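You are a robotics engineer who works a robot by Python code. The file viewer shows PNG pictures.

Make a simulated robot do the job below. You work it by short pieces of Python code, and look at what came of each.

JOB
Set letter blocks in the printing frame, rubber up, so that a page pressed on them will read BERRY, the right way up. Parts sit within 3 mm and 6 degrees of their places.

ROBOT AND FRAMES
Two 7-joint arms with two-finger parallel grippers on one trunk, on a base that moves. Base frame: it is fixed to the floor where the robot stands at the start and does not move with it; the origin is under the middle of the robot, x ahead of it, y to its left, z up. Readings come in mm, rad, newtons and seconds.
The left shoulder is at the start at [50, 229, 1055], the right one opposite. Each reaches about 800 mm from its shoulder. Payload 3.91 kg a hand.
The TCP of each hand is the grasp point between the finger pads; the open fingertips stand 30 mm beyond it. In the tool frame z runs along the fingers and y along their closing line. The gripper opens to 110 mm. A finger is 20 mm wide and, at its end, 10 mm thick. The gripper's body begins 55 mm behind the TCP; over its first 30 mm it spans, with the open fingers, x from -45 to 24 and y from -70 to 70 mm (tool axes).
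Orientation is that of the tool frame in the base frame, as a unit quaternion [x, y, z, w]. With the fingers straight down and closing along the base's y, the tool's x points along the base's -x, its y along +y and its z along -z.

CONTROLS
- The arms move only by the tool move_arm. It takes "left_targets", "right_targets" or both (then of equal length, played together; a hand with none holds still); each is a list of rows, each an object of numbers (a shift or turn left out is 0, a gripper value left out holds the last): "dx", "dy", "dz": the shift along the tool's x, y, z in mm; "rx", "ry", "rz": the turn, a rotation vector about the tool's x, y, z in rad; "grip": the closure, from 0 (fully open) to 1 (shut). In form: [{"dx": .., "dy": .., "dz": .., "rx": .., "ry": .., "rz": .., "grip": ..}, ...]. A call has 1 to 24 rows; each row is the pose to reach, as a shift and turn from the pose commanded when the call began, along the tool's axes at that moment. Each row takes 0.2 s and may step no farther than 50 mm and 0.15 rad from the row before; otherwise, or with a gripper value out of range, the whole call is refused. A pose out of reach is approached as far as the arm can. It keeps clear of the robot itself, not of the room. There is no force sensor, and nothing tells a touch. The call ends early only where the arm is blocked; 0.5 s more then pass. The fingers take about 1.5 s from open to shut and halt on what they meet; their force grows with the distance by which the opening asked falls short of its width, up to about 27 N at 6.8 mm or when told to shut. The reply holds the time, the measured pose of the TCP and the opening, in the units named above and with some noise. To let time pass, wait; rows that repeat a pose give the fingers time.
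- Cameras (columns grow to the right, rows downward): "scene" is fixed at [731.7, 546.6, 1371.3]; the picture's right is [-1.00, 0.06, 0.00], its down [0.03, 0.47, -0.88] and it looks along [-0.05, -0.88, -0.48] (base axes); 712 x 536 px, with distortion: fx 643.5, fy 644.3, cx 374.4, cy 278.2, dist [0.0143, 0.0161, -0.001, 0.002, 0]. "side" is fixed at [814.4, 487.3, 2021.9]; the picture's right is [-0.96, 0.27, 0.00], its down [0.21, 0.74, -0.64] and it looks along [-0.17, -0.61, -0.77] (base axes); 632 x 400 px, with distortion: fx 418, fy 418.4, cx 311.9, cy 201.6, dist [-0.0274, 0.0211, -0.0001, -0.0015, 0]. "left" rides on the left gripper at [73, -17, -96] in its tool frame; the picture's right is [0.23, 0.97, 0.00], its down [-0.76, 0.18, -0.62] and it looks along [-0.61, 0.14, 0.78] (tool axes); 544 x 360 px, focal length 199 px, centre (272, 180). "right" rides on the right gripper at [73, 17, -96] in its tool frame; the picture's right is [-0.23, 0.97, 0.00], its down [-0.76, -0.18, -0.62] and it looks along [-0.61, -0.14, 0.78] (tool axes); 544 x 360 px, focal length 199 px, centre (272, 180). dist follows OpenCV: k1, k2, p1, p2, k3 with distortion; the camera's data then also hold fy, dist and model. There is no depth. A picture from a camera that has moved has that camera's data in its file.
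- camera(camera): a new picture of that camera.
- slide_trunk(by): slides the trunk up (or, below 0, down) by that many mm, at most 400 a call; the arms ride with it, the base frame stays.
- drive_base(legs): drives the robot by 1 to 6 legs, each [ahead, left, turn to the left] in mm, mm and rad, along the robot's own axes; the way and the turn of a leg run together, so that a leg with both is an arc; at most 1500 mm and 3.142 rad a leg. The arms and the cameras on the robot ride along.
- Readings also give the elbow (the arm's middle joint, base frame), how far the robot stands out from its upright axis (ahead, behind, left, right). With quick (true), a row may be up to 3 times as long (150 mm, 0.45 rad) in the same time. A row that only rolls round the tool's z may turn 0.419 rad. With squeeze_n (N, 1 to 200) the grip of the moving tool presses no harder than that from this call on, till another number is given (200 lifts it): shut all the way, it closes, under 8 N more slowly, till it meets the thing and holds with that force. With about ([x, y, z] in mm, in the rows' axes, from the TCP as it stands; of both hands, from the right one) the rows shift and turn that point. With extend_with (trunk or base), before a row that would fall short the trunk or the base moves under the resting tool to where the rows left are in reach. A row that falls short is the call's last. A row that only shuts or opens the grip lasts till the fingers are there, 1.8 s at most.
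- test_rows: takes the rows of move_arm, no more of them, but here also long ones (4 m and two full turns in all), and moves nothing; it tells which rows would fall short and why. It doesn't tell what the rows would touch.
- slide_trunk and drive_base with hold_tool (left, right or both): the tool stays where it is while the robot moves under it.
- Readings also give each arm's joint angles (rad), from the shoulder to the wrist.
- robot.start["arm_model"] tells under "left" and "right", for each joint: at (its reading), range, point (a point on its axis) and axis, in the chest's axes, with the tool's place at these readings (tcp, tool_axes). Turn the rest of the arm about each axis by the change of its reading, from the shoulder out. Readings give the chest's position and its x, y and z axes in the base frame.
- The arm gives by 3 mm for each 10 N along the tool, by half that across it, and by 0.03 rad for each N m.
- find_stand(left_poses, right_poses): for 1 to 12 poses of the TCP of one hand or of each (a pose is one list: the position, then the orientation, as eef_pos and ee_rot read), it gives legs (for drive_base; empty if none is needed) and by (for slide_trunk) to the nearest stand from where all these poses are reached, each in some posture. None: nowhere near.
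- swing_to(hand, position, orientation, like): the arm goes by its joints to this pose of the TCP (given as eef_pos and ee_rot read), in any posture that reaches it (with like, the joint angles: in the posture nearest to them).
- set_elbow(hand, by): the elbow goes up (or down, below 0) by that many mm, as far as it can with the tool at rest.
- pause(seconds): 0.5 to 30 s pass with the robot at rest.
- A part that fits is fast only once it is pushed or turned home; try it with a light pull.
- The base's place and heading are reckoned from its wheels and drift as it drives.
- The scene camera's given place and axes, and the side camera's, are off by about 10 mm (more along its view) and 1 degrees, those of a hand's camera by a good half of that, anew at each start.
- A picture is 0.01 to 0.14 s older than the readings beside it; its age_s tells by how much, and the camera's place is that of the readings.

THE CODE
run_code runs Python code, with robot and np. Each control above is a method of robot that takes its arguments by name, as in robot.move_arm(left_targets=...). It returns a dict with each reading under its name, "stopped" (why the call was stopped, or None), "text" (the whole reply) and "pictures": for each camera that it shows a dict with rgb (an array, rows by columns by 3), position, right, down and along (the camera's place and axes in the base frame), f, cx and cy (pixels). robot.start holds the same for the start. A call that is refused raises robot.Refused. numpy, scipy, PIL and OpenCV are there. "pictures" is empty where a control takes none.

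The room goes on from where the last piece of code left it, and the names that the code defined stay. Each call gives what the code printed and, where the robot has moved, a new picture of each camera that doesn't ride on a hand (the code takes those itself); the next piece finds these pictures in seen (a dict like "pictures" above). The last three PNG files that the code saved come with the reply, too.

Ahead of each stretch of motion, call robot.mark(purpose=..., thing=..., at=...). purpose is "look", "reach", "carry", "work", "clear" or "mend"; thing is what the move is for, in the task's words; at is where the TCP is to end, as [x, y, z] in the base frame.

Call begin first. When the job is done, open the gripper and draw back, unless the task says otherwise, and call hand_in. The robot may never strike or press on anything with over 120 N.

Request:
begin()

```text
The code runs in /workdir/runs/start0.
time_s: 0.0
left_eef_pos: [414.3, -52.7, 1095.9]
left_ee_rot: [0.0, 1.0, 0.0, 0.0]
left_width: 109.8
left_joint angles: [1.939, 0.021, -1.288, 1.276, -1.279, 1.939, -1.778]
left_elbow: [337.5, 214.5, 1175.0]
right_eef_pos: [317.7, -405.7, 1095.5]
right_ee_rot: [0.0, 1.0, 0.0, 0.0]
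right_width: 110.0
right_joint angles: [0.178, 2.073, 0.236, 1.869, 2.185, -1.789, 0.382]
right_elbow: [37.8, -497.2, 1210.0]
trunk travel left (down, up): [-275.0, 228.0]
robot x, y, heading: [-1.1, 3.5, 0.0]
stands out: [458.0, 295.0, 295.0, 569.0]
chest position: [-2.0, -0.5, 1055.7]
chest axes: [[1.0, 0.0, 0.0], [0.0, 1.0, 0.0], [0.0, 0.0, 1.0]]
at 0 s; pictures: scene, side
```

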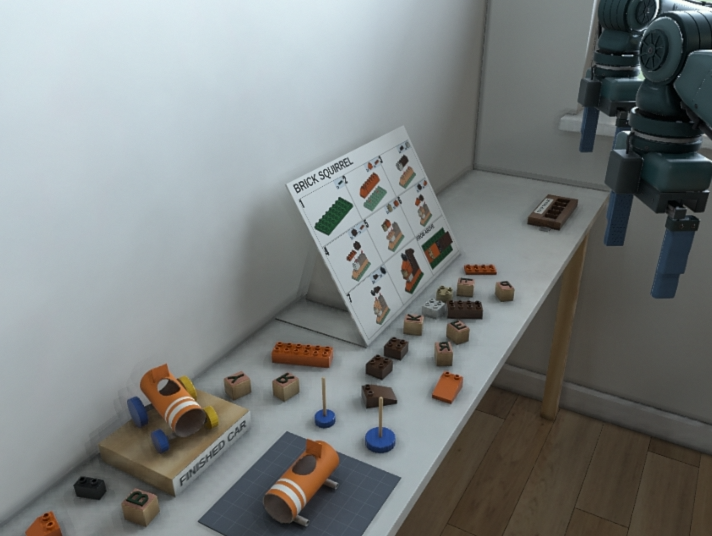

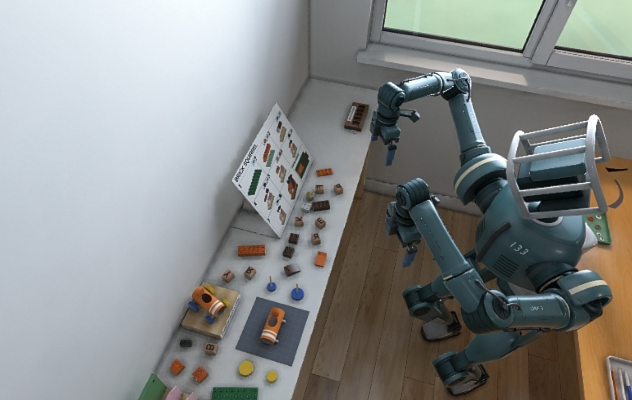

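```python
from PIL import Image
import cv2, json
print({k:(v if k not in('pictures',) else list(v.keys())) for k,v in robot.start.items()})
P={}
for c in ['scene','side','left','right']:
    r=robot.camera(camera=c); P[c]=r['pictures'][c]
    print(c,{k:v for k,v in P[c].items() if k!='rgb'})
    Image.fromarray(P[c]['rgb']).save(f'{c}0.png')
def crop(p,box,s,name):
    im=Image.fromarray(p['rgb']).crop(box); im=im.resize((im.width*s,im.height*s),Image.LANCZOS); im.save(name)
crop(P['scene'],(380,170,620,420),4,'a.png')
crop(P['left'],(0,0,544,360),2,'b.png')
crop(P['right'],(0,0,544,360),2,'c.png')
```

```text
{'stopped': None, 'text': 'time_s: 0.0\nleft_eef_pos: [414.3, -52.7, 1095.9]\nleft_ee_rot: [0.0, 1.0, 0.0, 0.0]\nleft_width: 109.8\nleft_joint angles: [1.939, 0.021, -1.288, 1.276, -1.279, 1.939, -1.778]\nleft_elbow: [337.5, 214.5, 1175.0]\nright_eef_pos: [317.7, -405.7, 1095.5]\nright_ee_rot: [0.0, 1.0, 0.0, 0.0]\nright_width: 110.0\nright_joint angles: [0.178, 2.073, 0.236, 1.869, 2.185, -1.789, 0.382]\nright_elbow: [37.8, -497.2, 1210.0]\ntrunk travel left (down, up): [-275.0, 228.0]\nrobot x, y, heading: [-1.1, 3.5, 0.0]\nstands out: [458.0, 295.0, 295.0, 569.0]\nchest position: [-2.0, -0.5, 1055.7]\nchest axes: [[1.0, 0.0, 0.0], [0.0, 1.0, 0.0], [0.0, 0.0, 1.0]]', 'time_s': 0.0, 'left_eef_pos': [414.3, -52.7, 1095.9], 'left_ee_rot': [0.0, 1.0, 0.0, 0.0], 'left_width': 109.8, 'left_joint angles': [1.939, 0.021, -1.288, 1.276, -1.279, 1.939, -1.778], 'left_elbow': [337.5, 214.5, 1175.0], 'right_eef_pos': [317.7, -405.7, 1095.5], 'right_ee_rot': [0.0, 1.0, 0.0, 0.0], 'right_width': 110.0, 'right_joint angles': [0.178, 2.073, 0.236, 1.869, 2.185, -1.789, 0.382], 'right_elbow': [37.8, -497.2, 1210.0], 'trunk travel left (down, up)': [-275.0, 228.0], 'robot x, y,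 heading': [-1.1, 3.5, 0.0], 'stands out': [458.0, 295.0, 295.0, 569.0], 'chest position': [-2.0, -0.5, 1055.7], 'chest axes': [[1.0, 0.0, 0.0], [0.0, 1.0, 0.0], [0.0, 0.0, 1.0]], 'pictures': ['scene', 'right', 'left', 'side'], 'arm_model': {'left': {'at': [1.93958, 0.02077, -1.28788, 1.27653, -1.28002, 1.93976, -1.77762], 'range': [[-1.15192, 2.96706], [-0.40143, 2.56563], [-2.56563, 2.56563], [0.03491, 2.51327], [-2.86234, 2.86234], [-2.00713, 2.00713], [-3.00197, 3.00197]], 'point': [[50.0, 164.6, 0.0], [50.0, 229.0, 0.0], [136.7, 230.9, 33.5], [337.4, 216.2, 117.1], [374.2, 134.6, 157.1], [413.3, -51.6, 230.6], [413.3, -51.6, 175.6]], 'axis': [[0.0, -1.0, 0.0], [-0.3605, 0.0, 0.9327], [-0.9325, -0.0207, -0.3605], [0.3516, -0.2792, -0.8936], [-0.1918, 0.9128, -0.3606], [0.9786, 0.2056, -0.0001], [0.0001, 0.0, 1.0]], 'slides': [False, False, False, False, False, False, False], 'tcp': [413.3, -51.6, 40.6], 'tool_axes': [[-1.0, -0.0002, 0.0001], [-0.0002, 1.0, 0.0], [-0.0001, 0.0, -1.0]]}, 'right': {'at': [0.17802, 2.07397, 0.2351, 1.86907, 2.18585, -1.78984, 0.38258], 'range': [[-1.15192, 2.96706], [-0.40143, 2.56563], [-2.56563, 2.56563], [0.03491, 2.51327], [-2.86234, 2.86234], [-2.00713, 2.00713], [-3.00197, 3.00197]], 'point': [[50.0, -164.6, 0.0], [50.0, -229.0, 0.0], [42.1, -310.5, 44.1], [41.9, -498.3, 154.6], [132.6, -479.4, 186.7], [317.4, -405.0, 231.0], [317.3, -405.0, 176.0]], 'axis': [[0.0, -1.0, 0.0], [-0.9842, 0.0, -0.1771], [-0.0854, -0.876, 0.4746], [-0.3801, 0.469, 0.7972], [0.9055, 0.3647, 0.2171], [0.3736, -0.9276, 0.0], [-0.0001, -0.0001, -1.0]], 'slides': [False, False, False, False, False, False, False], 'tcp': [317.3, -405.0, 41.0], 'tool_axes': [[-1.0, -0.0004, 0.0001], [-0.0004, 1.0, -0.0001], [-0.0001, -0.0001, -1.0]]}}}
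scene {'position': array([ 731.7,  546.6, 1371.3]), 'right': array([-0.9983,  0.0575,  0.    ]), 'down': array([ 0.0273,  0.4744, -0.8799]), 'along': array([-0.0506, -0.8784, -0.4752]), 'f': 643.5, 'cx': 374.4, 'cy': 278.2, 'fy': 644.3, 'dist': array([ 0.0143,  0.0161, -0.001 ,  0.002 ,  0.    ]), 'model': 'radial', 'age_s': 0.05}
side {'position': array([ 814.4,  487.3, 2021.9]), 'right': array([-0.9625,  0.2713,  0.    ]), 'down': array([ 0.2092,  0.7421, -0.6368]), 'along': array([-0.1728, -0.6129, -0.771 ]), 'f': 418.0, 'cx': 311.9, 'cy': 201.6, 'fy': 418.4, 'dist': array([-0.0274,  0.0211, -0.0001, -0.0015,  0.    ]), 'model': 'radial', 'age_s': 0.044}
left {'position': array([ 340.8,  -67.1, 1191.3]), 'right': array([-0.2272,  0.9738, -0.0011]), 'down': array([0.7623, 0.1786, 0.6221]), 'along': array([ 0.606 ,  0.1405, -0.7829]), 'f': 198.6, 'cx': 272.0, 'cy': 180.0, 'age_s': 0.03}
right {'position': array([ 244.6, -387.6, 1189.8]), 'right': array([2.261e-01, 9.741e-01, 1.000e-04]), 'down': array([ 0.7621, -0.1768,  0.6229]), 'along': array([ 0.6068, -0.1408, -0.7822]), 'f': 198.6, 'cx': 272.0, 'cy': 180.0, 'age_s': 0.047}
at 0 s; pictures: a.png, b.png, c.png
```

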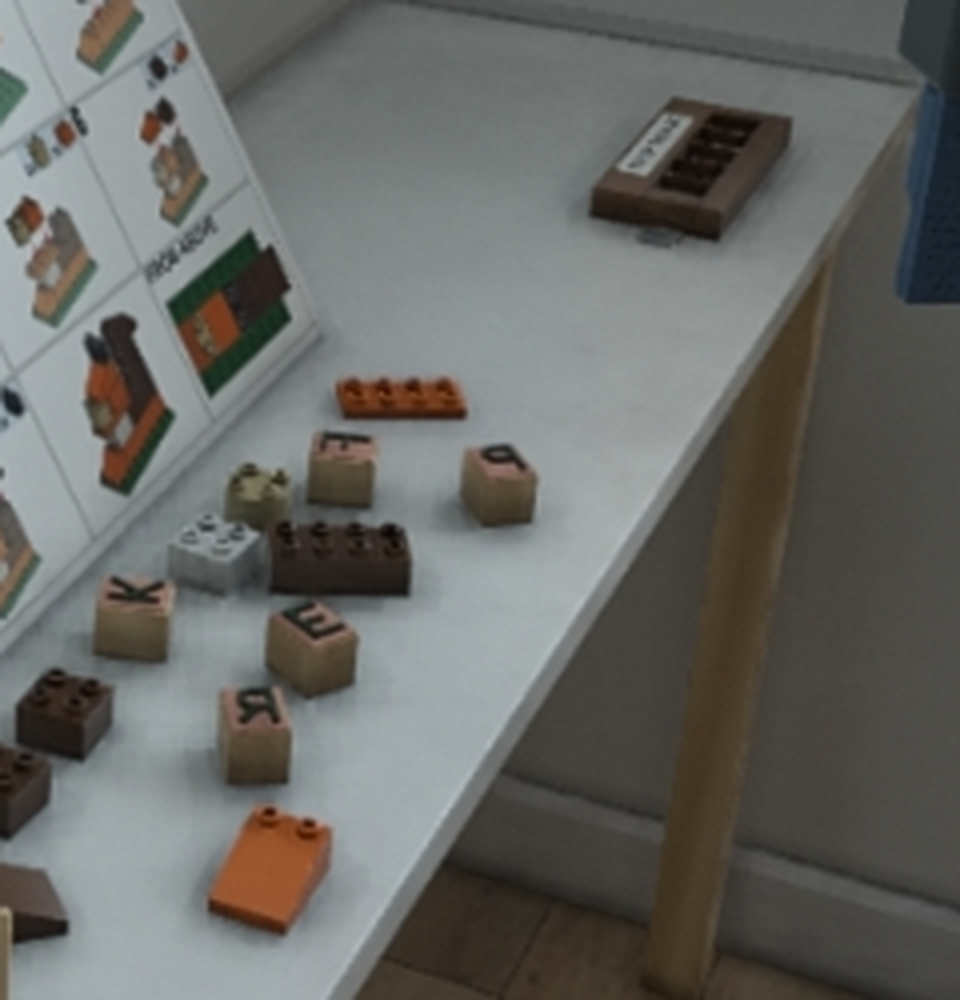

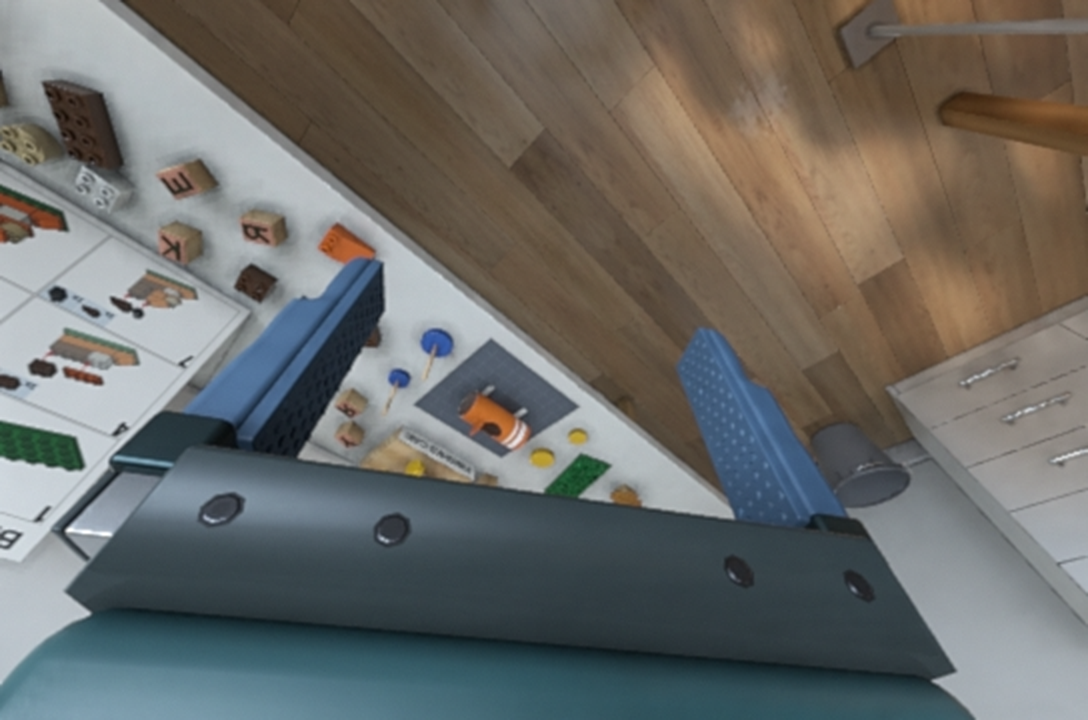

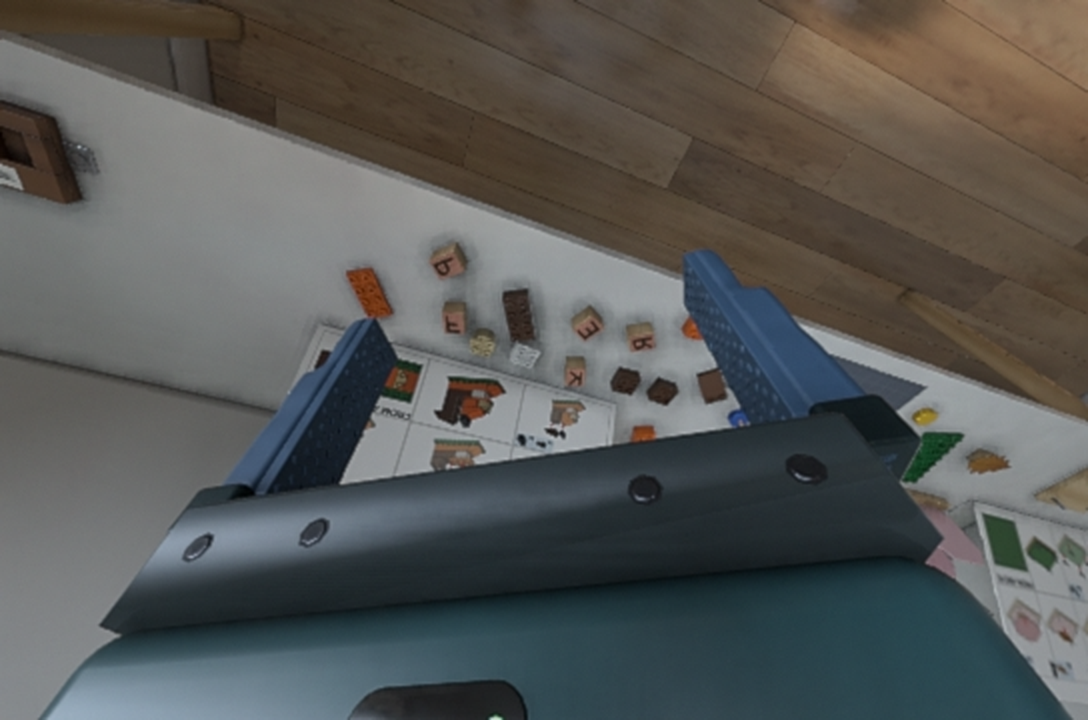

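```python
from scipy.spatial.transform import Rotation as Rot
def K_(p): return np.array([[p['f'],0,p['cx']],[0,p.get('fy',p['f']),p['cy']],[0,0,1.]])
def D_(p): return np.array(p.get('dist',np.zeros(5)),float)
def R_(p): return np.array([p['right'],p['down'],p['along']],float)
def ray(p,uv):
    x=cv2.undistortPoints(np.array([[uv]],float),K_(p),D_(p))[0,0]
    d=R_(p).T@np.array([x[0],x[1],1]); return d/np.linalg.norm(d)
def onz(p,uv,z):
    d=ray(p,uv); o=np.array(p['position'],float); return o+d*(z-o[2])/d[2]
def proj(p,X):
    X=np.atleast_2d(np.array(X,float)); Y=(X-np.array(p['position']))@R_(p).T
    return cv2.projectPoints(Y,np.zeros(3),np.zeros(3),K_(p),D_(p))[0][:,0]
def tri(obs):
    A=np.zeros((3,3));b=np.zeros(3)
    for p,uv in obs:
        d=ray(p,uv);M=np.eye(3)-np.outer(d,d);A+=M;b+=M@np.array(p['position'])
    X=np.linalg.solve(A,b)
    return X,[np.round(proj(p,X)[0]-uv,1) for p,uv in obs]
crop(P['scene'],(80,330,340,536),4,'a.png')
crop(P['side'],(150,80,400,400),4,'b.png')
crop(P['right'],(160,100,380,240),5,'c.png')
```

```text
at 0 s; pictures: a.png, b.png, c.png
```

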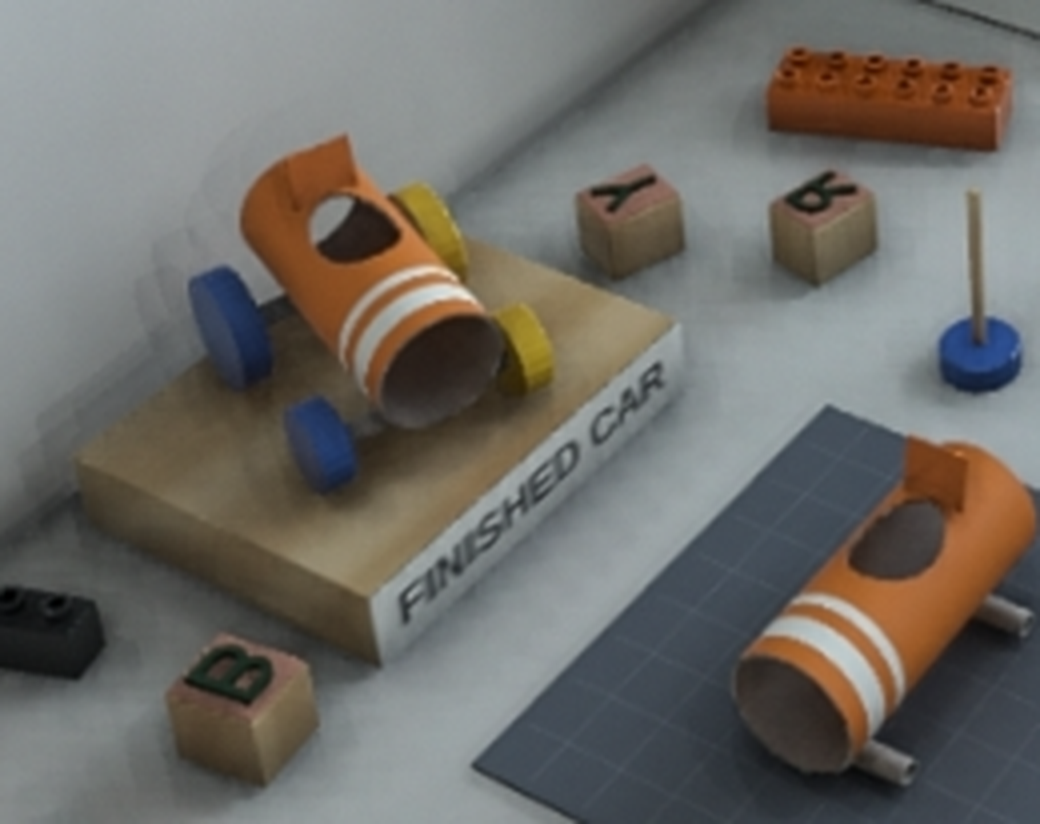

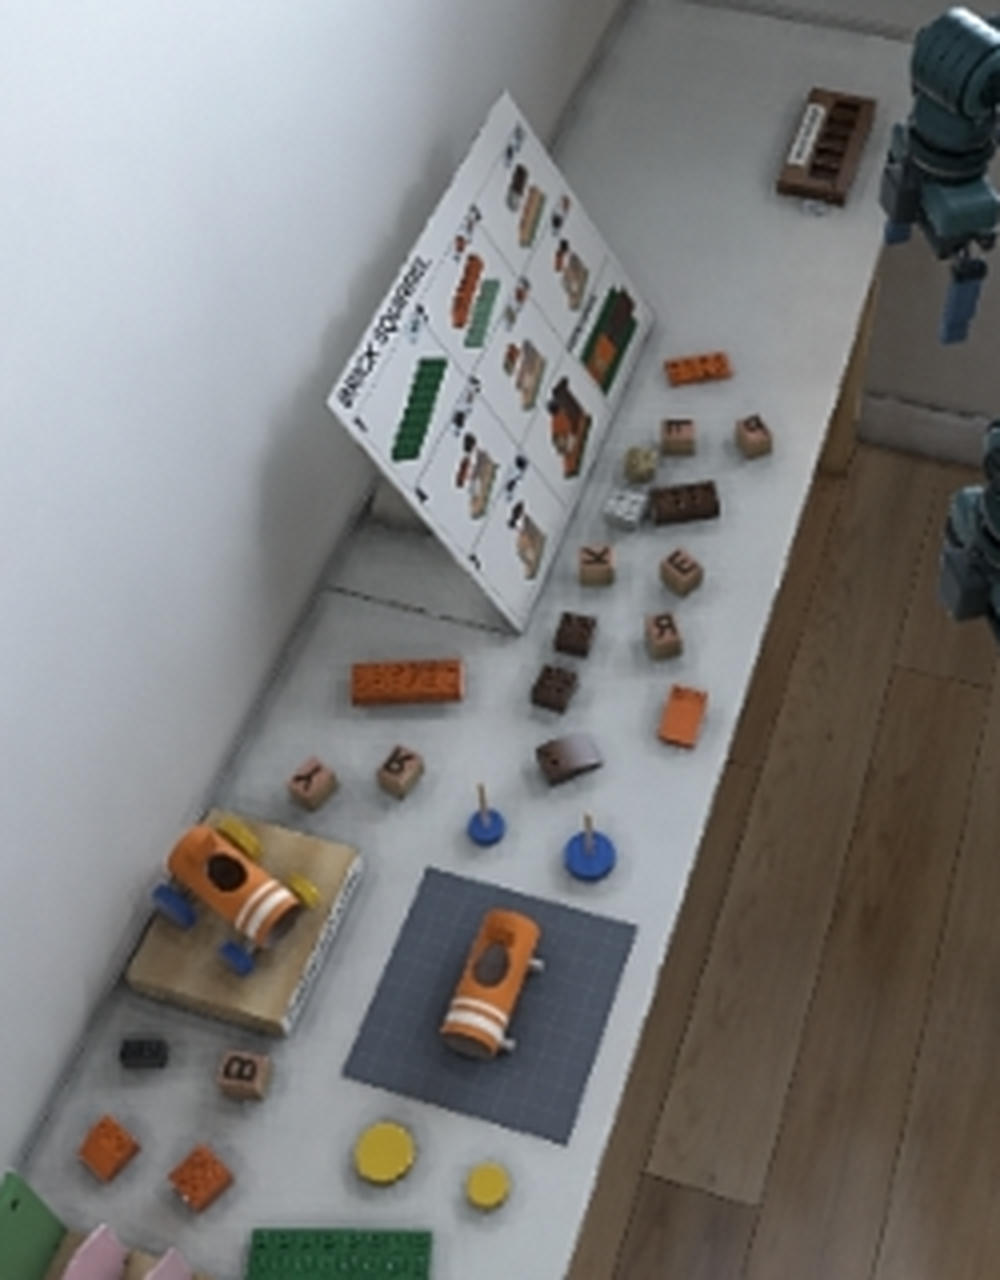

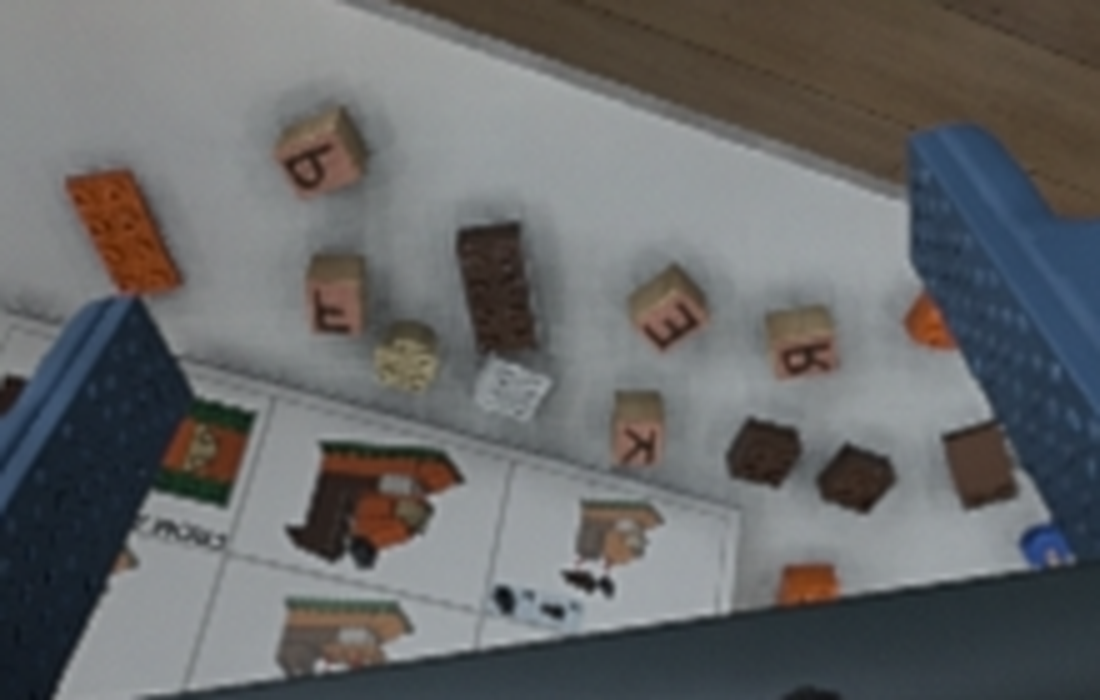

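```python
sc={'P':(505,285),'F':(466.2,280.8),'K':(413.8,317.8),'E':(458.2,325.5),'R1':(443.8,346.8),'Y':(237.5,377.5),'R2':(285.8,378.8),'B':(139.5,498.8)}
sd={'P':(338,187.5),'F':(319.5,187.8),'K':(299,219.5),'E':(320.2,221.2),'R1':(315.5,237.2),'Y':(227.8,274.2),'R2':(250,271),'B':(210.5,347.2)}
rc={'P':(222.4,133.4),'F':(226.6,162),'K':(287.4,189),'E':(294.2,165),'R1':(321,171.6)}
lc={'E':(89,91.5),'R1':(128,116),'K':(87,124),'R2':(173.5,204.5),'Y':(174,218)}
for k in sc:
    o=[(P['scene'],sc[k]),(P['side'],sd[k])]
    print(k,np.round(tri(o)[0]),tri(o)[1])
    if k in rc:o.append((P['right'],rc[k]))
    if k in lc:o.append((P['left'],lc[k]))
    print('   ',np.round(tri(o)[0]),tri(o)[1])
crop(P['scene'],(515,185,590,240),12,'a.png')
crop(P['side'],(335,95,380,140),20,'b.png')
crop(P['right'],(0,30,80,120),10,'c.png')
```

```text
P [ 404. -573.  742.] [array([-0.3,  0. ]), array([ 0.1, -0. ])]
    [ 413. -547.  762.] [array([-0.8, -2.7]), array([0.2, 1.7]), array([-1.2, -0.7])]
F [ 479. -590.  745.] [array([0.2, 0. ]), array([-0.1,  0. ])]
    [ 487. -564.  766.] [array([-0.6, -3. ]), array([-0.1,  1.6]), array([-0.8, -1. ])]
K [ 600. -457.  743.] [array([ 0.4, -0. ]), array([-0.2,  0.1])]
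    [ 607. -429.  770.] [array([-0.8, -4.1]), array([-0.1,  2. ]), array([-0.4, -1.3]), array([-0.8, -0. ])]
E [ 524. -428.  742.] [array([0.1, 0. ]), array([-0.,  0.])]
    [ 531. -399.  770.] [array([-0.6, -4.3]), array([0.2, 2. ]), array([-1.2, -1.2]), array([0.6, 0.7])]
R1 [ 561. -361.  743.] [array([-0.3,  0.1]), array([ 0.2, -0. ])]
    [ 567. -334.  770.] [array([-1. , -4.3]), array([0.5, 2. ]), array([-1. , -1.1]), array([0.1, 0.7])]
Y [ 900. -292.  746.] [array([ 1.5, -0.4]), array([-0.6,  0.4])]
    [ 897. -270.  766.] [array([ 0.3, -2.3]), array([0.3, 2.7]), array([-2. ,  0.1])]
R2 [ 823. -284.  746.] [array([ 1.3, -0.3]), array([-0.5,  0.3])]
    [ 822. -260.  770.] [array([-0.4, -4. ]), array([0. , 2.3]), array([-0.8, -0.9])]
B [990. -51. 744.] [array([ 2.5, -1.1]), array([-0.8,  0.7])]
    [990. -51. 744.] [array([ 2.5, -1.1]), array([-0.8,  0.7])]
at 0 s; pictures: a.png, b.png, c.png
```

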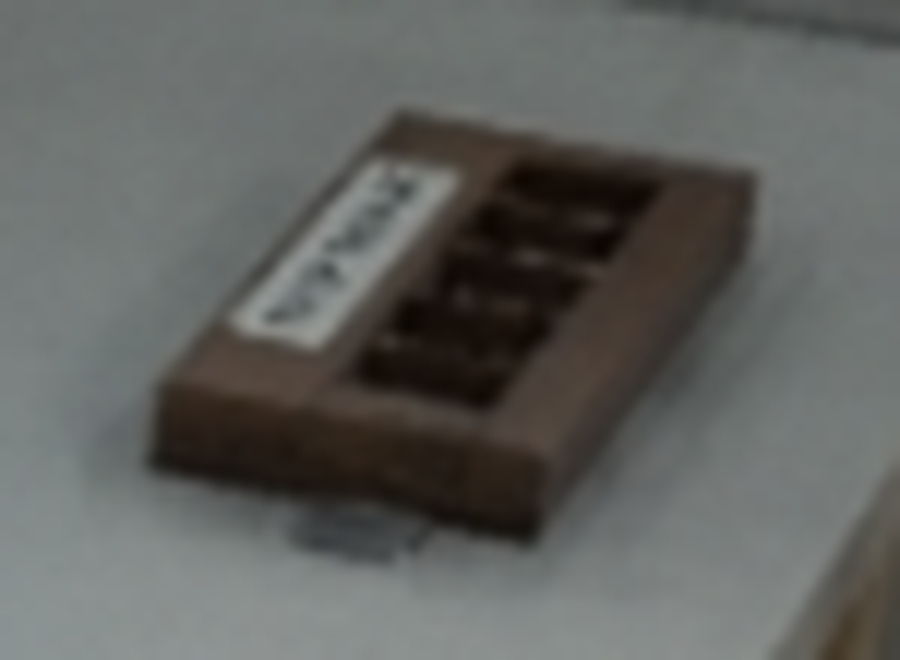

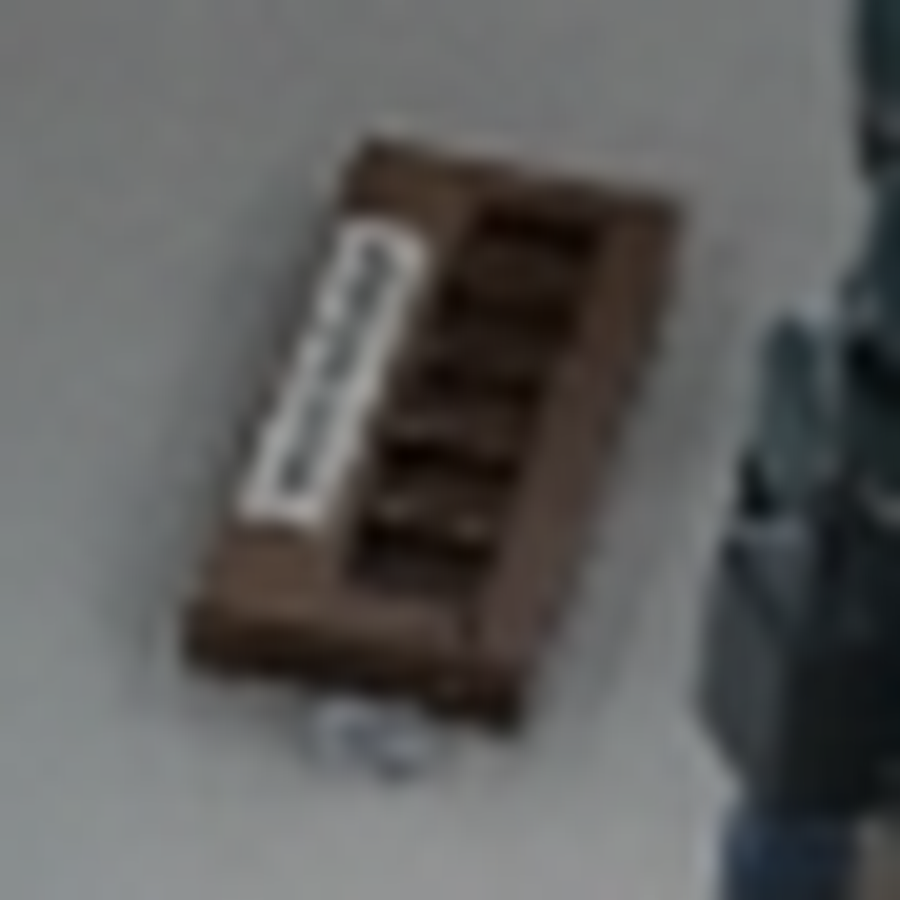

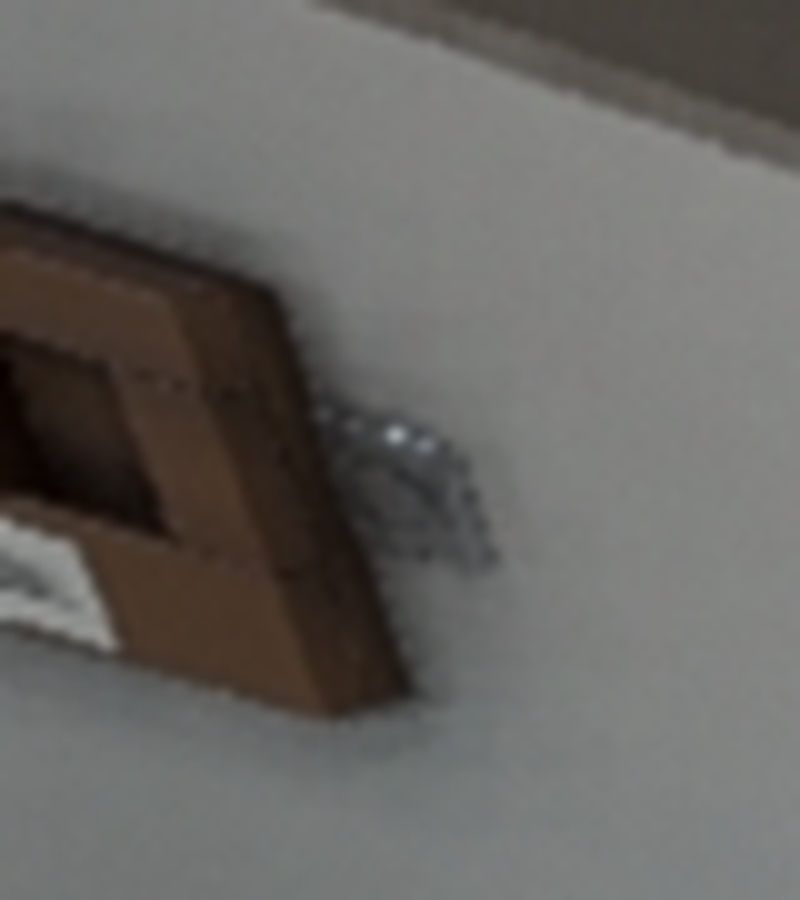

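```python
from scipy.optimize import least_squares
def adj(p,x):
    q=dict(p); Rm=Rot.from_rotvec(x[3:6]).as_matrix()
    q['position']=np.array(p['position'])+x[:3]
    for k in('right','down','along'): q[k]=Rm@np.array(p[k])
    return q
obs={}
for nm,d in(('scene',sc),('side',sd),('right',rc),('left',lc)):
    for k,v in d.items(): obs.setdefault(k,{})[nm]=v
# frame top corners
obs['f1']={'scene':(515+160/12,185+387/12),'side':(335+187/20,95+605/20),'right':(32.5,30+71.3)}
obs['f2']={'scene':(515+545/12,185+455/12),'side':(335+528/20,95+665/20),'right':(17,30+29.5)}
obs['f3']={'scene':(515+757/12,185+172/12),'side':(335+685/20,95+200/20)}
obs['f4']={'scene':(515+400/12,185+108/12),'side':(335+365/20,95+137/20)}
# mat corners, board corner
obs['m1']={'scene':(80+827/4,330+404/4),'side':(150+428/4,80+868/4),'left':(415/2,405/2)}
obs['m2']={'scene':(401,477.5),'side':(150+637/4,80+927/4),'left':(492/2,339/2)}
obs['m3']={'side':(150+567/4,80+1143/4),'left':(579/2,406/2),'right':(923/2,386/2)}
obs['m4']={'scene':(80+472/4,330+767/4),'side':(150+343/4,80+1075/4)}
obs['y1']={'side':(150+384/4,80+1151/4),'left':(542/2,458/2)}
obs['y2']={'side':(150+488/4,80+1184/4),'left':(577/2,436/2),'right':(925/2,415/2)}
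obs['bd']={'scene':(286.5,182.5),'side':(150+327/4,80+403/4),'left':(22/2,561/2)}
names=list(obs); cams=['scene','side','right','left']
X0=np.array([tri([(P[c],uv) for c,uv in obs[k].items()])[0] for k in names])
def res(x):
    cs={c:adj(P[c],x[6*i:6*i+6]) for i,c in enumerate(cams)}
    X=x[24:].reshape(-1,3); r=[]
    for i,k in enumerate(names):
        for c,uv in obs[k].items(): r+=list((proj(cs[c],X[i])[0]-uv)/0.6)
    for i,c in enumerate(cams):
        s=1 if i<2 else .55
        r+=list(x[6*i:6*i+3]/(8*s))+list(x[6*i+3:6*i+6]/(0.012*s))
    zb=[X[names.index(k),2] for k in sc]; r+=list((np.array(zb)-np.mean(zb))/1.)
    zb=[X[names.index(k),2] for k in ['m1','m2','m3','m4']]; r+=list((np.array(zb)-np.mean(zb))/1.)
    zb=[X[names.index(k),2] for k in ['f1','f2','f3','f4']]; r+=list((np.array(zb)-np.mean(zb))/1.)
    return np.array(r)
s=least_squares(res,np.r_[np.zeros(24),X0.ravel()],loss='soft_l1',x_scale=np.r_[np.tile([1,1,1,.002,.002,.002],4),np.ones(X0.size)])
print(np.round(s.x[:24].reshape(4,6),3), np.std(s.fun))
XW={k:s.x[24:].reshape(-1,3)[i] for i,k in enumerate(names)}
for k in XW: print(k,np.round(XW[k],1))
camadj={c:s.x[6*i:6*i+6] for i,c in enumerate(cams)}
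C={c:adj(P[c],camadj[c]) for c in cams}
zt=XW['m1'][2]-1
for uv in [(611,195),(400,520),(475,170),(0,525),(277,318)]: print('scene',uv,np.round(onz(C['scene'],uv,zt)))
for uv in [(292,400),(372,137),(310,78)]: print('side',uv,np.round(onz(C['side'],uv,zt)))
for uv in [(420,340),(455,330),(490,375),(445,395),(320,200),(420,222)]: print('floor',uv,np.round(onz(C['side'],uv,0)))
for uv in [(577,400),(570,300),(600,160),(620,160)]: print('desk',uv,np.round(onz(C['side'],uv,740)))
```

```text
[[ 5.050e+00 -5.530e+00  2.202e+00 -6.000e-03  9.000e-03 -7.000e-03]
 [-3.130e-01  2.064e+00 -6.000e-03  5.000e-03  5.000e-03  1.000e-03]
 [-1.116e+00  6.570e-01  1.621e+00  5.000e-03  1.000e-03  1.100e-02]
 [-1.160e-01  1.220e-01 -2.482e+00 -3.000e-03 -5.000e-03 -1.000e-03]] 0.4615600169865407
P [ 409.7 -534.   779.6]
F [ 482.2 -551.7  780.3]
K [ 600.9 -419.5  780.4]
E [ 526.7 -391.6  780.4]
R1 [ 562.  -327.8  780.4]
Y [ 888.2 -260.9  780.1]
R2 [ 815.1 -254.5  780.3]
B [974.9 -28.5 780.3]
f1 [ 262.1 -894.3  767.6]
f2 [ 195.6 -852.2  767.9]
f3 [   99.7 -1005.4   767.8]
f4 [  165.5 -1048.1   767.8]
m1 [ 809.9 -164.1  757.1]
m2 [658.2 -67.5 757.3]
m3 [753.7  81.3 756.5]
m4 [906.1 -11.4 756.9]
y1 [884.7  53.7 762.4]
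y2 [815.3  97.4 762.4]
bd [ 811.6 -450.4 1022.2]
scene (611, 195) [  -13. -1063.   756.]
scene (400, 520) [666.  -1. 756.]
scene (475, 170) [  313. -1289.   756.]
scene (0, 525) [1137.  -22.  756.]
scene (277, 318) [ 845. -471.  756.]
side (292, 400) [775. 175. 756.]
side (372, 137) [ 163. -799.  756.]
side (310, 78) [  310. -1309.   756.]
floor (420, 340) [  76. -111.   -0.]
floor (455, 330) [-117. -109.    0.]
floor (490, 375) [-172.  135.    0.]
floor (445, 395) [ 74. 157.   0.]
floor (320, 200) [  300. -1104.     0.]
floor (420, 222) [-235. -778.    0.]
desk (577, 400) [-18. 395. 740.]
desk (570, 300) [-202.  122.  740.]
desk (600, 160) [-765. -413.  740.]
desk (620, 160) [-852. -389.  740.]
at 0 s; pictures: none, as the robot has not moved
```

```python
th=np.radians(-32.5); N=np.array([np.cos(th),np.sin(th),0]); U=np.array([-np.sin(th),np.cos(th),0]); Z=np.array([0,0,1.])
def un(X): return np.array([X@U,X@N,X[2]])
def W(u,n,z): return u*U+n*N+z*Z
def ortho(p,c,half,res,z,ax=None,interp=cv2.INTER_CUBIC):
    # picture: up = N, right = -U (as seen by someone facing the table)
    hx,hy=(half,half) if np.isscalar(half) else half
    up,rt=(N,-U) if ax is None else ax
    a=(np.arange(int(2*hx*res))+.5)/res-hx; b=hy-(np.arange(int(2*hy*res))+.5)/res
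    A,B=np.meshgrid(a,b); X=np.array([c[0],c[1],z])+A[...,None]*rt+B[...,None]*up
    uv=proj(p,X.reshape(-1,3)).reshape(A.shape+(2,)).astype(np.float32)-0.5
    return cv2.remap(p['rgb'],uv[...,0],uv[...,1],interp)
def avg(c,n=6):
    ps=[robot.camera(camera=c)['pictures'][c] for i in range(n)]
    q=dict(ps[0]); q['rgb']=np.clip(np.mean([p['rgb'] for p in ps],0)+.5,0,255).astype(np.uint8)
    for k in('position','right','down','along'): q[k]=np.mean([p[k] for p in ps],0)
    return q
for c in cams: P[c]=avg(c); C[c]=adj(P[c],camadj[c])
rows=[np.hstack([ortho(C[c],XW[k],28,4,780.3) for k in ['B','E','R1','R2','Y']]) for c in cams]
Image.fromarray(np.vstack(rows)).save('a.png')
fc=np.mean([XW[f'f{i}'] for i in(1,2,3,4)],0)
Image.fromarray(np.vstack([ortho(C[c],fc,(120,55),4,768) for c in cams[:2]])).save('b.png')
crop(P['side'],(330,0,632,400),3,'c.png')
for k in XW: print(k,np.round(un(XW[k]),1))
```

```text
P [-230.3  632.4  779.6]
F [-206.2  703.1  780.3]
K [-31.  732.2 780.4]
E [-47.3 654.6 780.4]
R1 [ 25.5 650.2 780.4]
Y [257.1 889.3 780.1]
R2 [223.3 824.2 780.3]
B [499.8 837.5 780.3]
f1 [-613.5  701.5  767.6]
f2 [-613.7  622.9  767.9]
f3 [-794.3  624.3  767.8]
f4 [-795.   702.7  767.8]
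m1 [296.8 771.2 757.1]
m2 [296.7 591.3 757.3]
m3 [473.5 591.9 756.5]
m4 [477.2 770.3 756.9]
y1 [520.6 717.3 762.4]
y2 [520.2 635.2 762.4]
bd [  56.2  926.5 1022.2]
at 0 s; pictures: a.png, b.png, c.png
```

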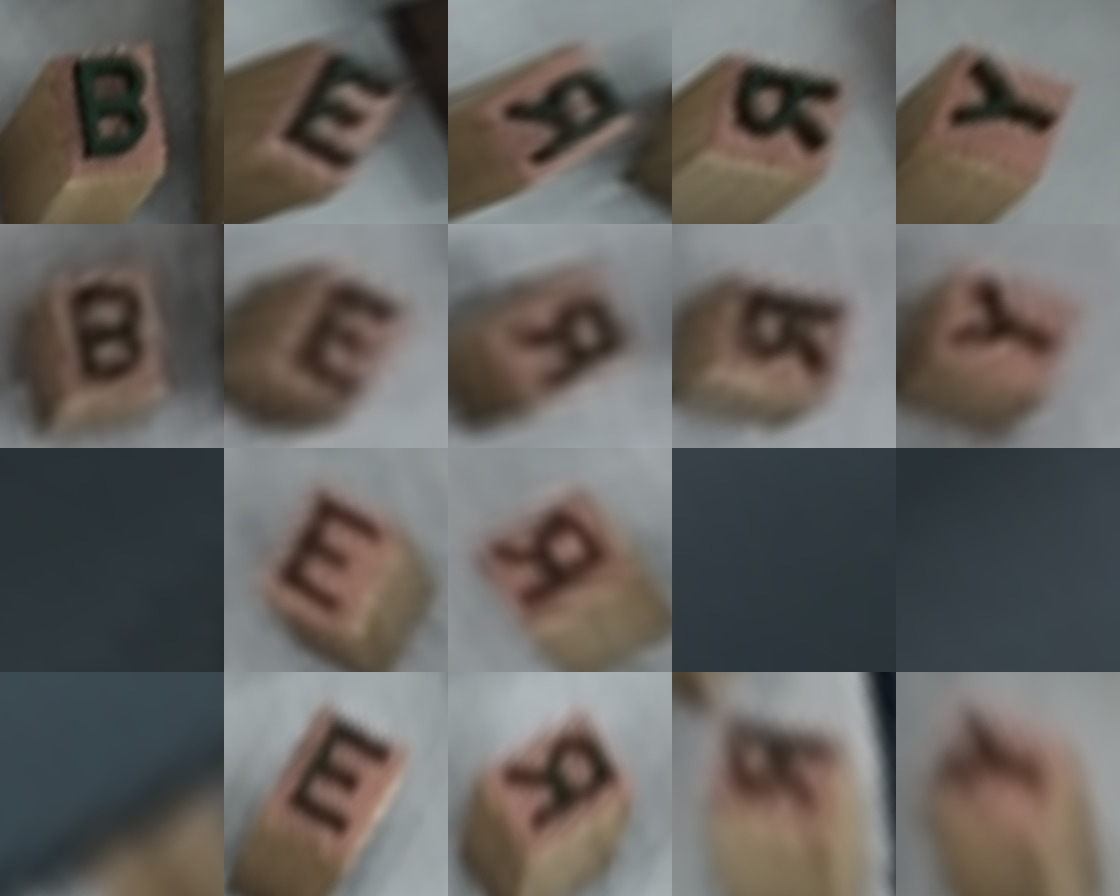

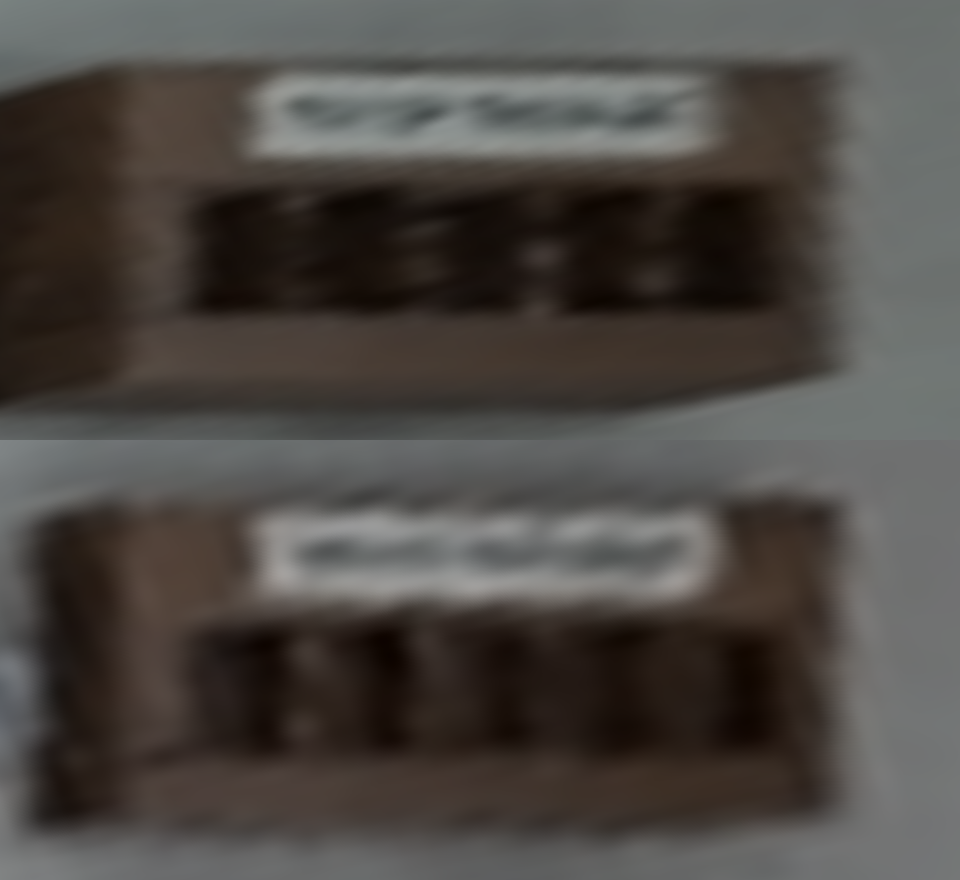

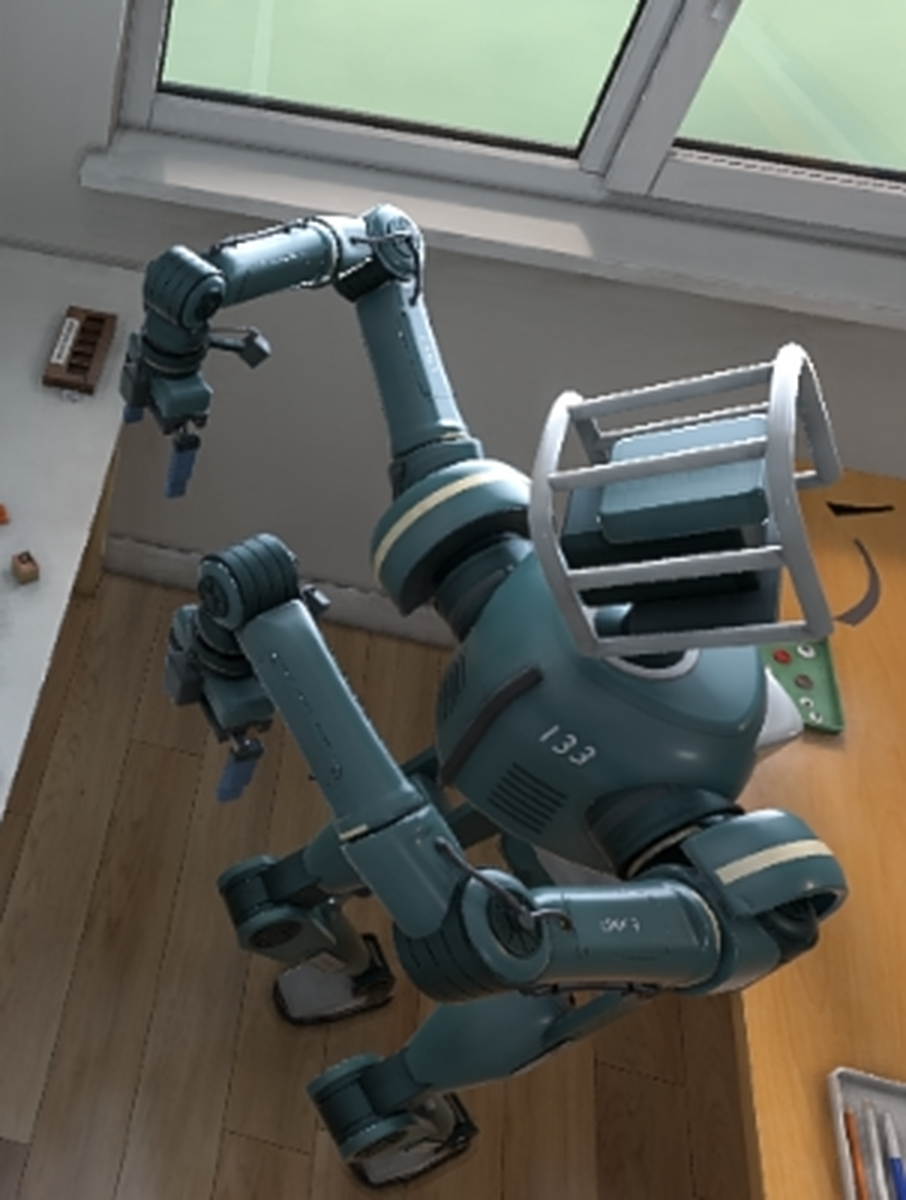

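```python
def hgt(p,top,bot,ztop):
    X=onz(p,top,ztop)
    zs=np.arange(ztop-80,ztop,.1); e=[np.linalg.norm(proj(p,[X[0],X[1],z])[0]-bot) for z in zs]
    return round(ztop-zs[np.argmin(e)],1),round(min(e),2)
S=C['scene']
print('B height',hgt(S,(80+257/4,330+719/4),(80+265/4,330+786/4),779))
print('R2 height',hgt(S,(80+817/4,330+226/4),(80+821/4,330+283/4),779))
print('frame',hgt(S,obs['f1']['scene'],(515+150/12,185+463/12),768),hgt(C['right'],obs['f1']['right'],(41.5,99.3),768),hgt(C['right'],obs['f2']['right'],(27.5,59),768))
def t2(a,b): 
    X,e=tri([(C['scene'],(80+a[0]/4,330+a[1]/4)),(C['side'],(150+b[0]/4,80+b[1]/4))]); return np.round(un(X)),e
print('plinth fr',t2((681,325),(360,851)))
print('plinth fl',t2((372,597),(280,1020)))
print('plinth bl',t2((77,460),(127,975)))
print('plinth br',np.round(un(onz(C['side'],(150+213/4,80+812/4),782))))
print('car fin',t2((345,135),(205,830)))
print('car wheel y rear',t2((430,225),(240,835)))
print('car wheel y front',t2((530,345),(303,890)))
print('stick1',t2((975,190),(482,787)))
print('stick2',np.round(un(tri([(C['scene'],(380.5,398)),(C['side'],(150+588/4,80+817/4))])[0])))
for uv in [(905/2,295/2),(243/2,20/2)]: print('legs',np.round(un(onz(C['right'],uv,0))))
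for uv in [(870/2,35/2),(945/2,110/2),(850/2,440/2),(890/2,388/2)]: print('floor things',np.round(un(onz(C['left'],uv,0))))
for uv in [(415,297),(445,362)]: print('knee',np.round((onz(C['side'],uv,400))))
for uv in [(5,520),(100,441),(240,340),(300,295),(470,172)]: print('back',np.round(un(onz(S,uv,755))))
print('sill',np.round(un(tri([(C['scene'],(560,118)),(C['side'],(330+82/3,160/3))])[0])))
Image.fromarray(ortho(C['side'],W(100,760,0),(500,240),1.2,770)).save('a.png')
crop(P['scene'],(0,280,360,536),3,'b.png')
```

```text
B height (np.float64(27.1), np.float64(1.64))
R2 height (np.float64(26.7), np.float64(0.02))
frame (np.float64(16.7), np.float64(0.01)) (np.float64(19.9), np.float64(0.97)) (np.float64(19.8), np.float64(1.07))
plinth fr (array([308., 824., 779.]), [array([ 0.2, -0. ]), array([-0.1,  0. ])])
plinth fl (array([457., 827., 779.]), [array([-0.2,  0.1]), array([ 0.1, -0.1])])
plinth bl (array([458., 956., 778.]), [array([-0.3,  0.1]), array([ 0.1, -0.1])])
plinth br [312. 953. 782.]
car fin (array([361., 918., 860.]), [array([-0.8,  0.3]), array([ 0.3, -0.2])])
car wheel y rear (array([336., 912., 808.]), [array([-0.2,  0.1]), array([ 0.1, -0.1])])
car wheel y front (array([360., 847., 798.]), [array([-0.8,  0.3]), array([ 0.3, -0.2])])
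stick1 (array([251., 736., 834.]), [array([ 0.3, -0. ]), array([-0.1,  0.1])])
stick2 [252. 646. 833.]
legs [1194.  617.    0.]
legs [-848.  604.    0.]
floor things [ 641. -218.    0.]
floor things [ 932. -305.    0.]
floor things [2106.  323.    0.]
floor things [1881.   93.    0.]
knee [ 163. -169.  400.]
knee [166. 114. 400.]
back [585. 973. 755.]
back [437. 985. 755.]
back [146. 979. 755.]
back [-36. 979. 755.]
back [-897.  963.  755.]
sill [-950.  734.  932.]
at 0 s; pictures: a.png, b.png
```

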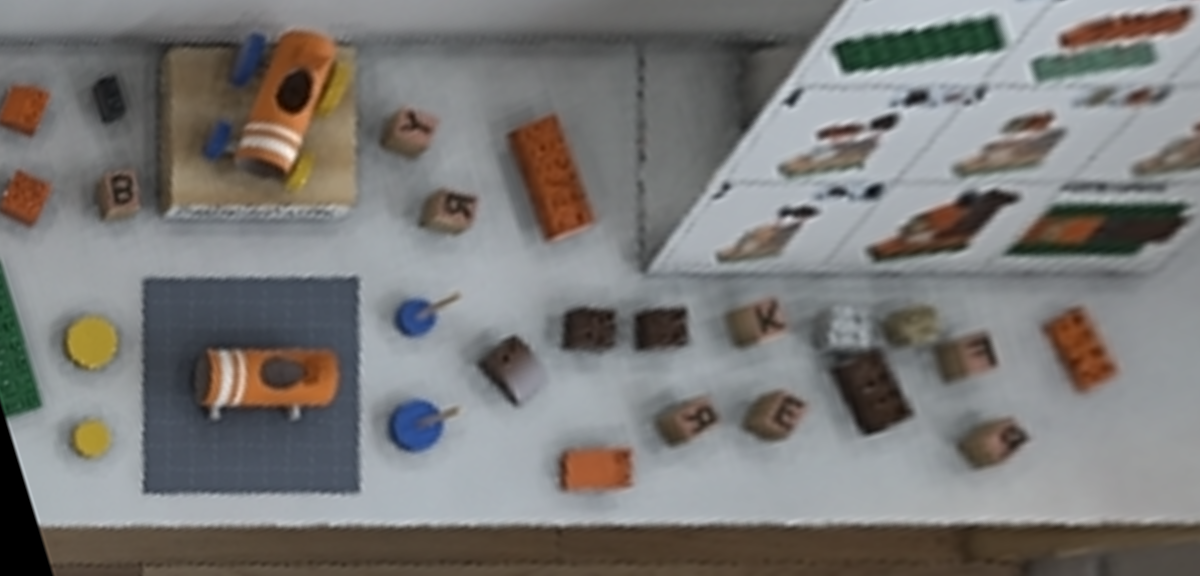

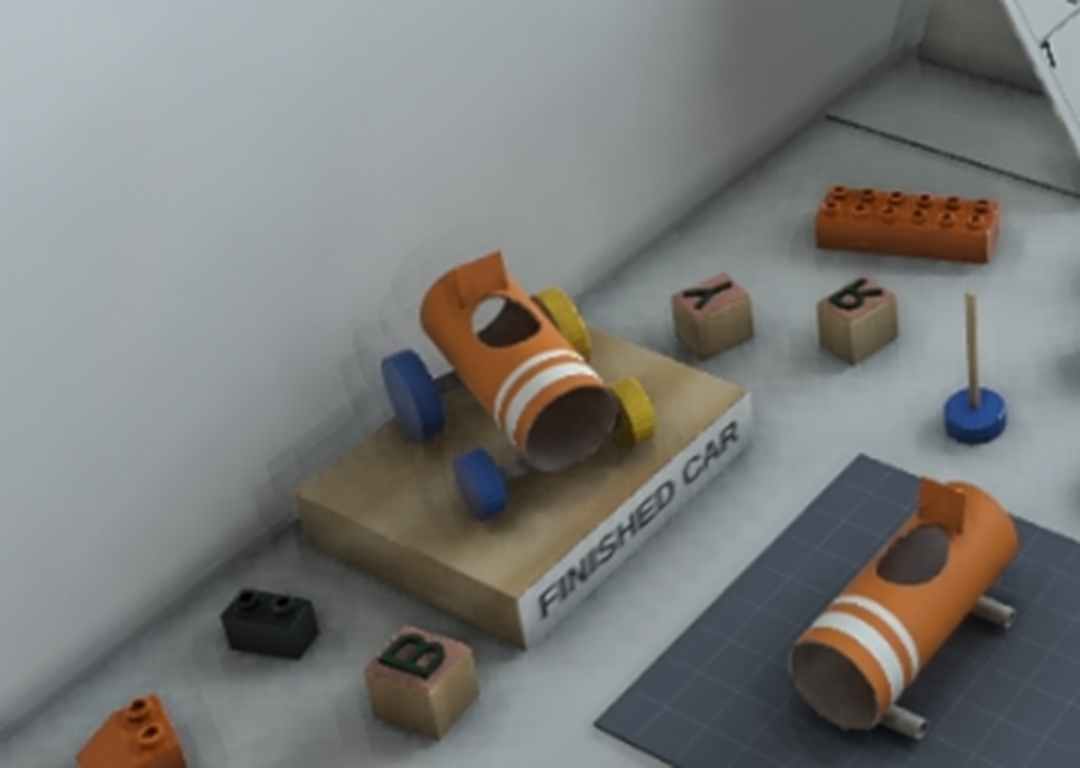

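```python
def draw(p,segs,box,s,name=None,cols=None,gain=1.0):
    im=cv2.resize(np.clip(p['rgb'][box[1]:box[3],box[0]:box[2]].astype(float)*gain,0,255).astype(np.uint8),None,fx=s,fy=s,interpolation=cv2.INTER_CUBIC)
    for i,(a,b) in enumerate(segs):
        q=(proj(p,[a,b])-box[:2])*s-0.5
        if np.abs(q).max()>1e4: continue
        cv2.line(im,tuple(int(v) for v in q[0]*16),tuple(int(v) for v in q[1]*16),(0,255,0) if cols is None else cols[i],1,cv2.LINE_AA,4)
    if name: Image.fromarray(im).save(name)
    return im
CAMT=dict(position=np.array([73,17,-96.]),f=198.6,cx=272.,cy=180.)
rs=[robot.camera(camera='right') for i in range(8)]
print(rs[0]['text']); print([r['right_eef_pos'] for r in rs]); print([r['right_ee_rot'] for r in rs])
for r in rs[:4]:
    p=r['pictures']['right']; Rt=Rot.from_quat(r['right_ee_rot']).as_matrix()
    print(np.round(Rt.T@(p['position']-r['right_eef_pos']),2),np.round(R_(p)@Rt,4).ravel())
Rt=np.diag([-1,1,-1.])
for k in('right','down','along'): CAMT[k]=np.mean([Rt.T@r['pictures']['right'][k] for r in rs],0)
print(CAMT)
pt=dict(CAMT,rgb=P['right']['rgb'])
def fingers(w):
    s=[]
    for g in(1,-1):
        y=g*w/2
        s+=[([10,y,30],[-10,y,30]),([10,y,30],[10,y,-20]),([-10,y,30],[-10,y,-20]),([10,y,30],[10,y+g*10,30])]
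    return s
a=draw(pt,fingers(110),(110,140,220,260),8,'a.png',gain=1.8); b=draw(pt,fingers(110),(320,110,440,230),8,'b.png',gain=1.8)
```

```text
taken
Traceback (most recent call last):
  File "code7", line 12, in <module>
    print(rs[0]['text']); print([r['right_eef_pos'] for r in rs]); print([r['right_ee_rot'] for r in rs])
                                 ~^^^^^^^^^^^^^^^^^
KeyError: 'right_eef_pos'
at 0 s; pictures: none, as the robot has not moved
```

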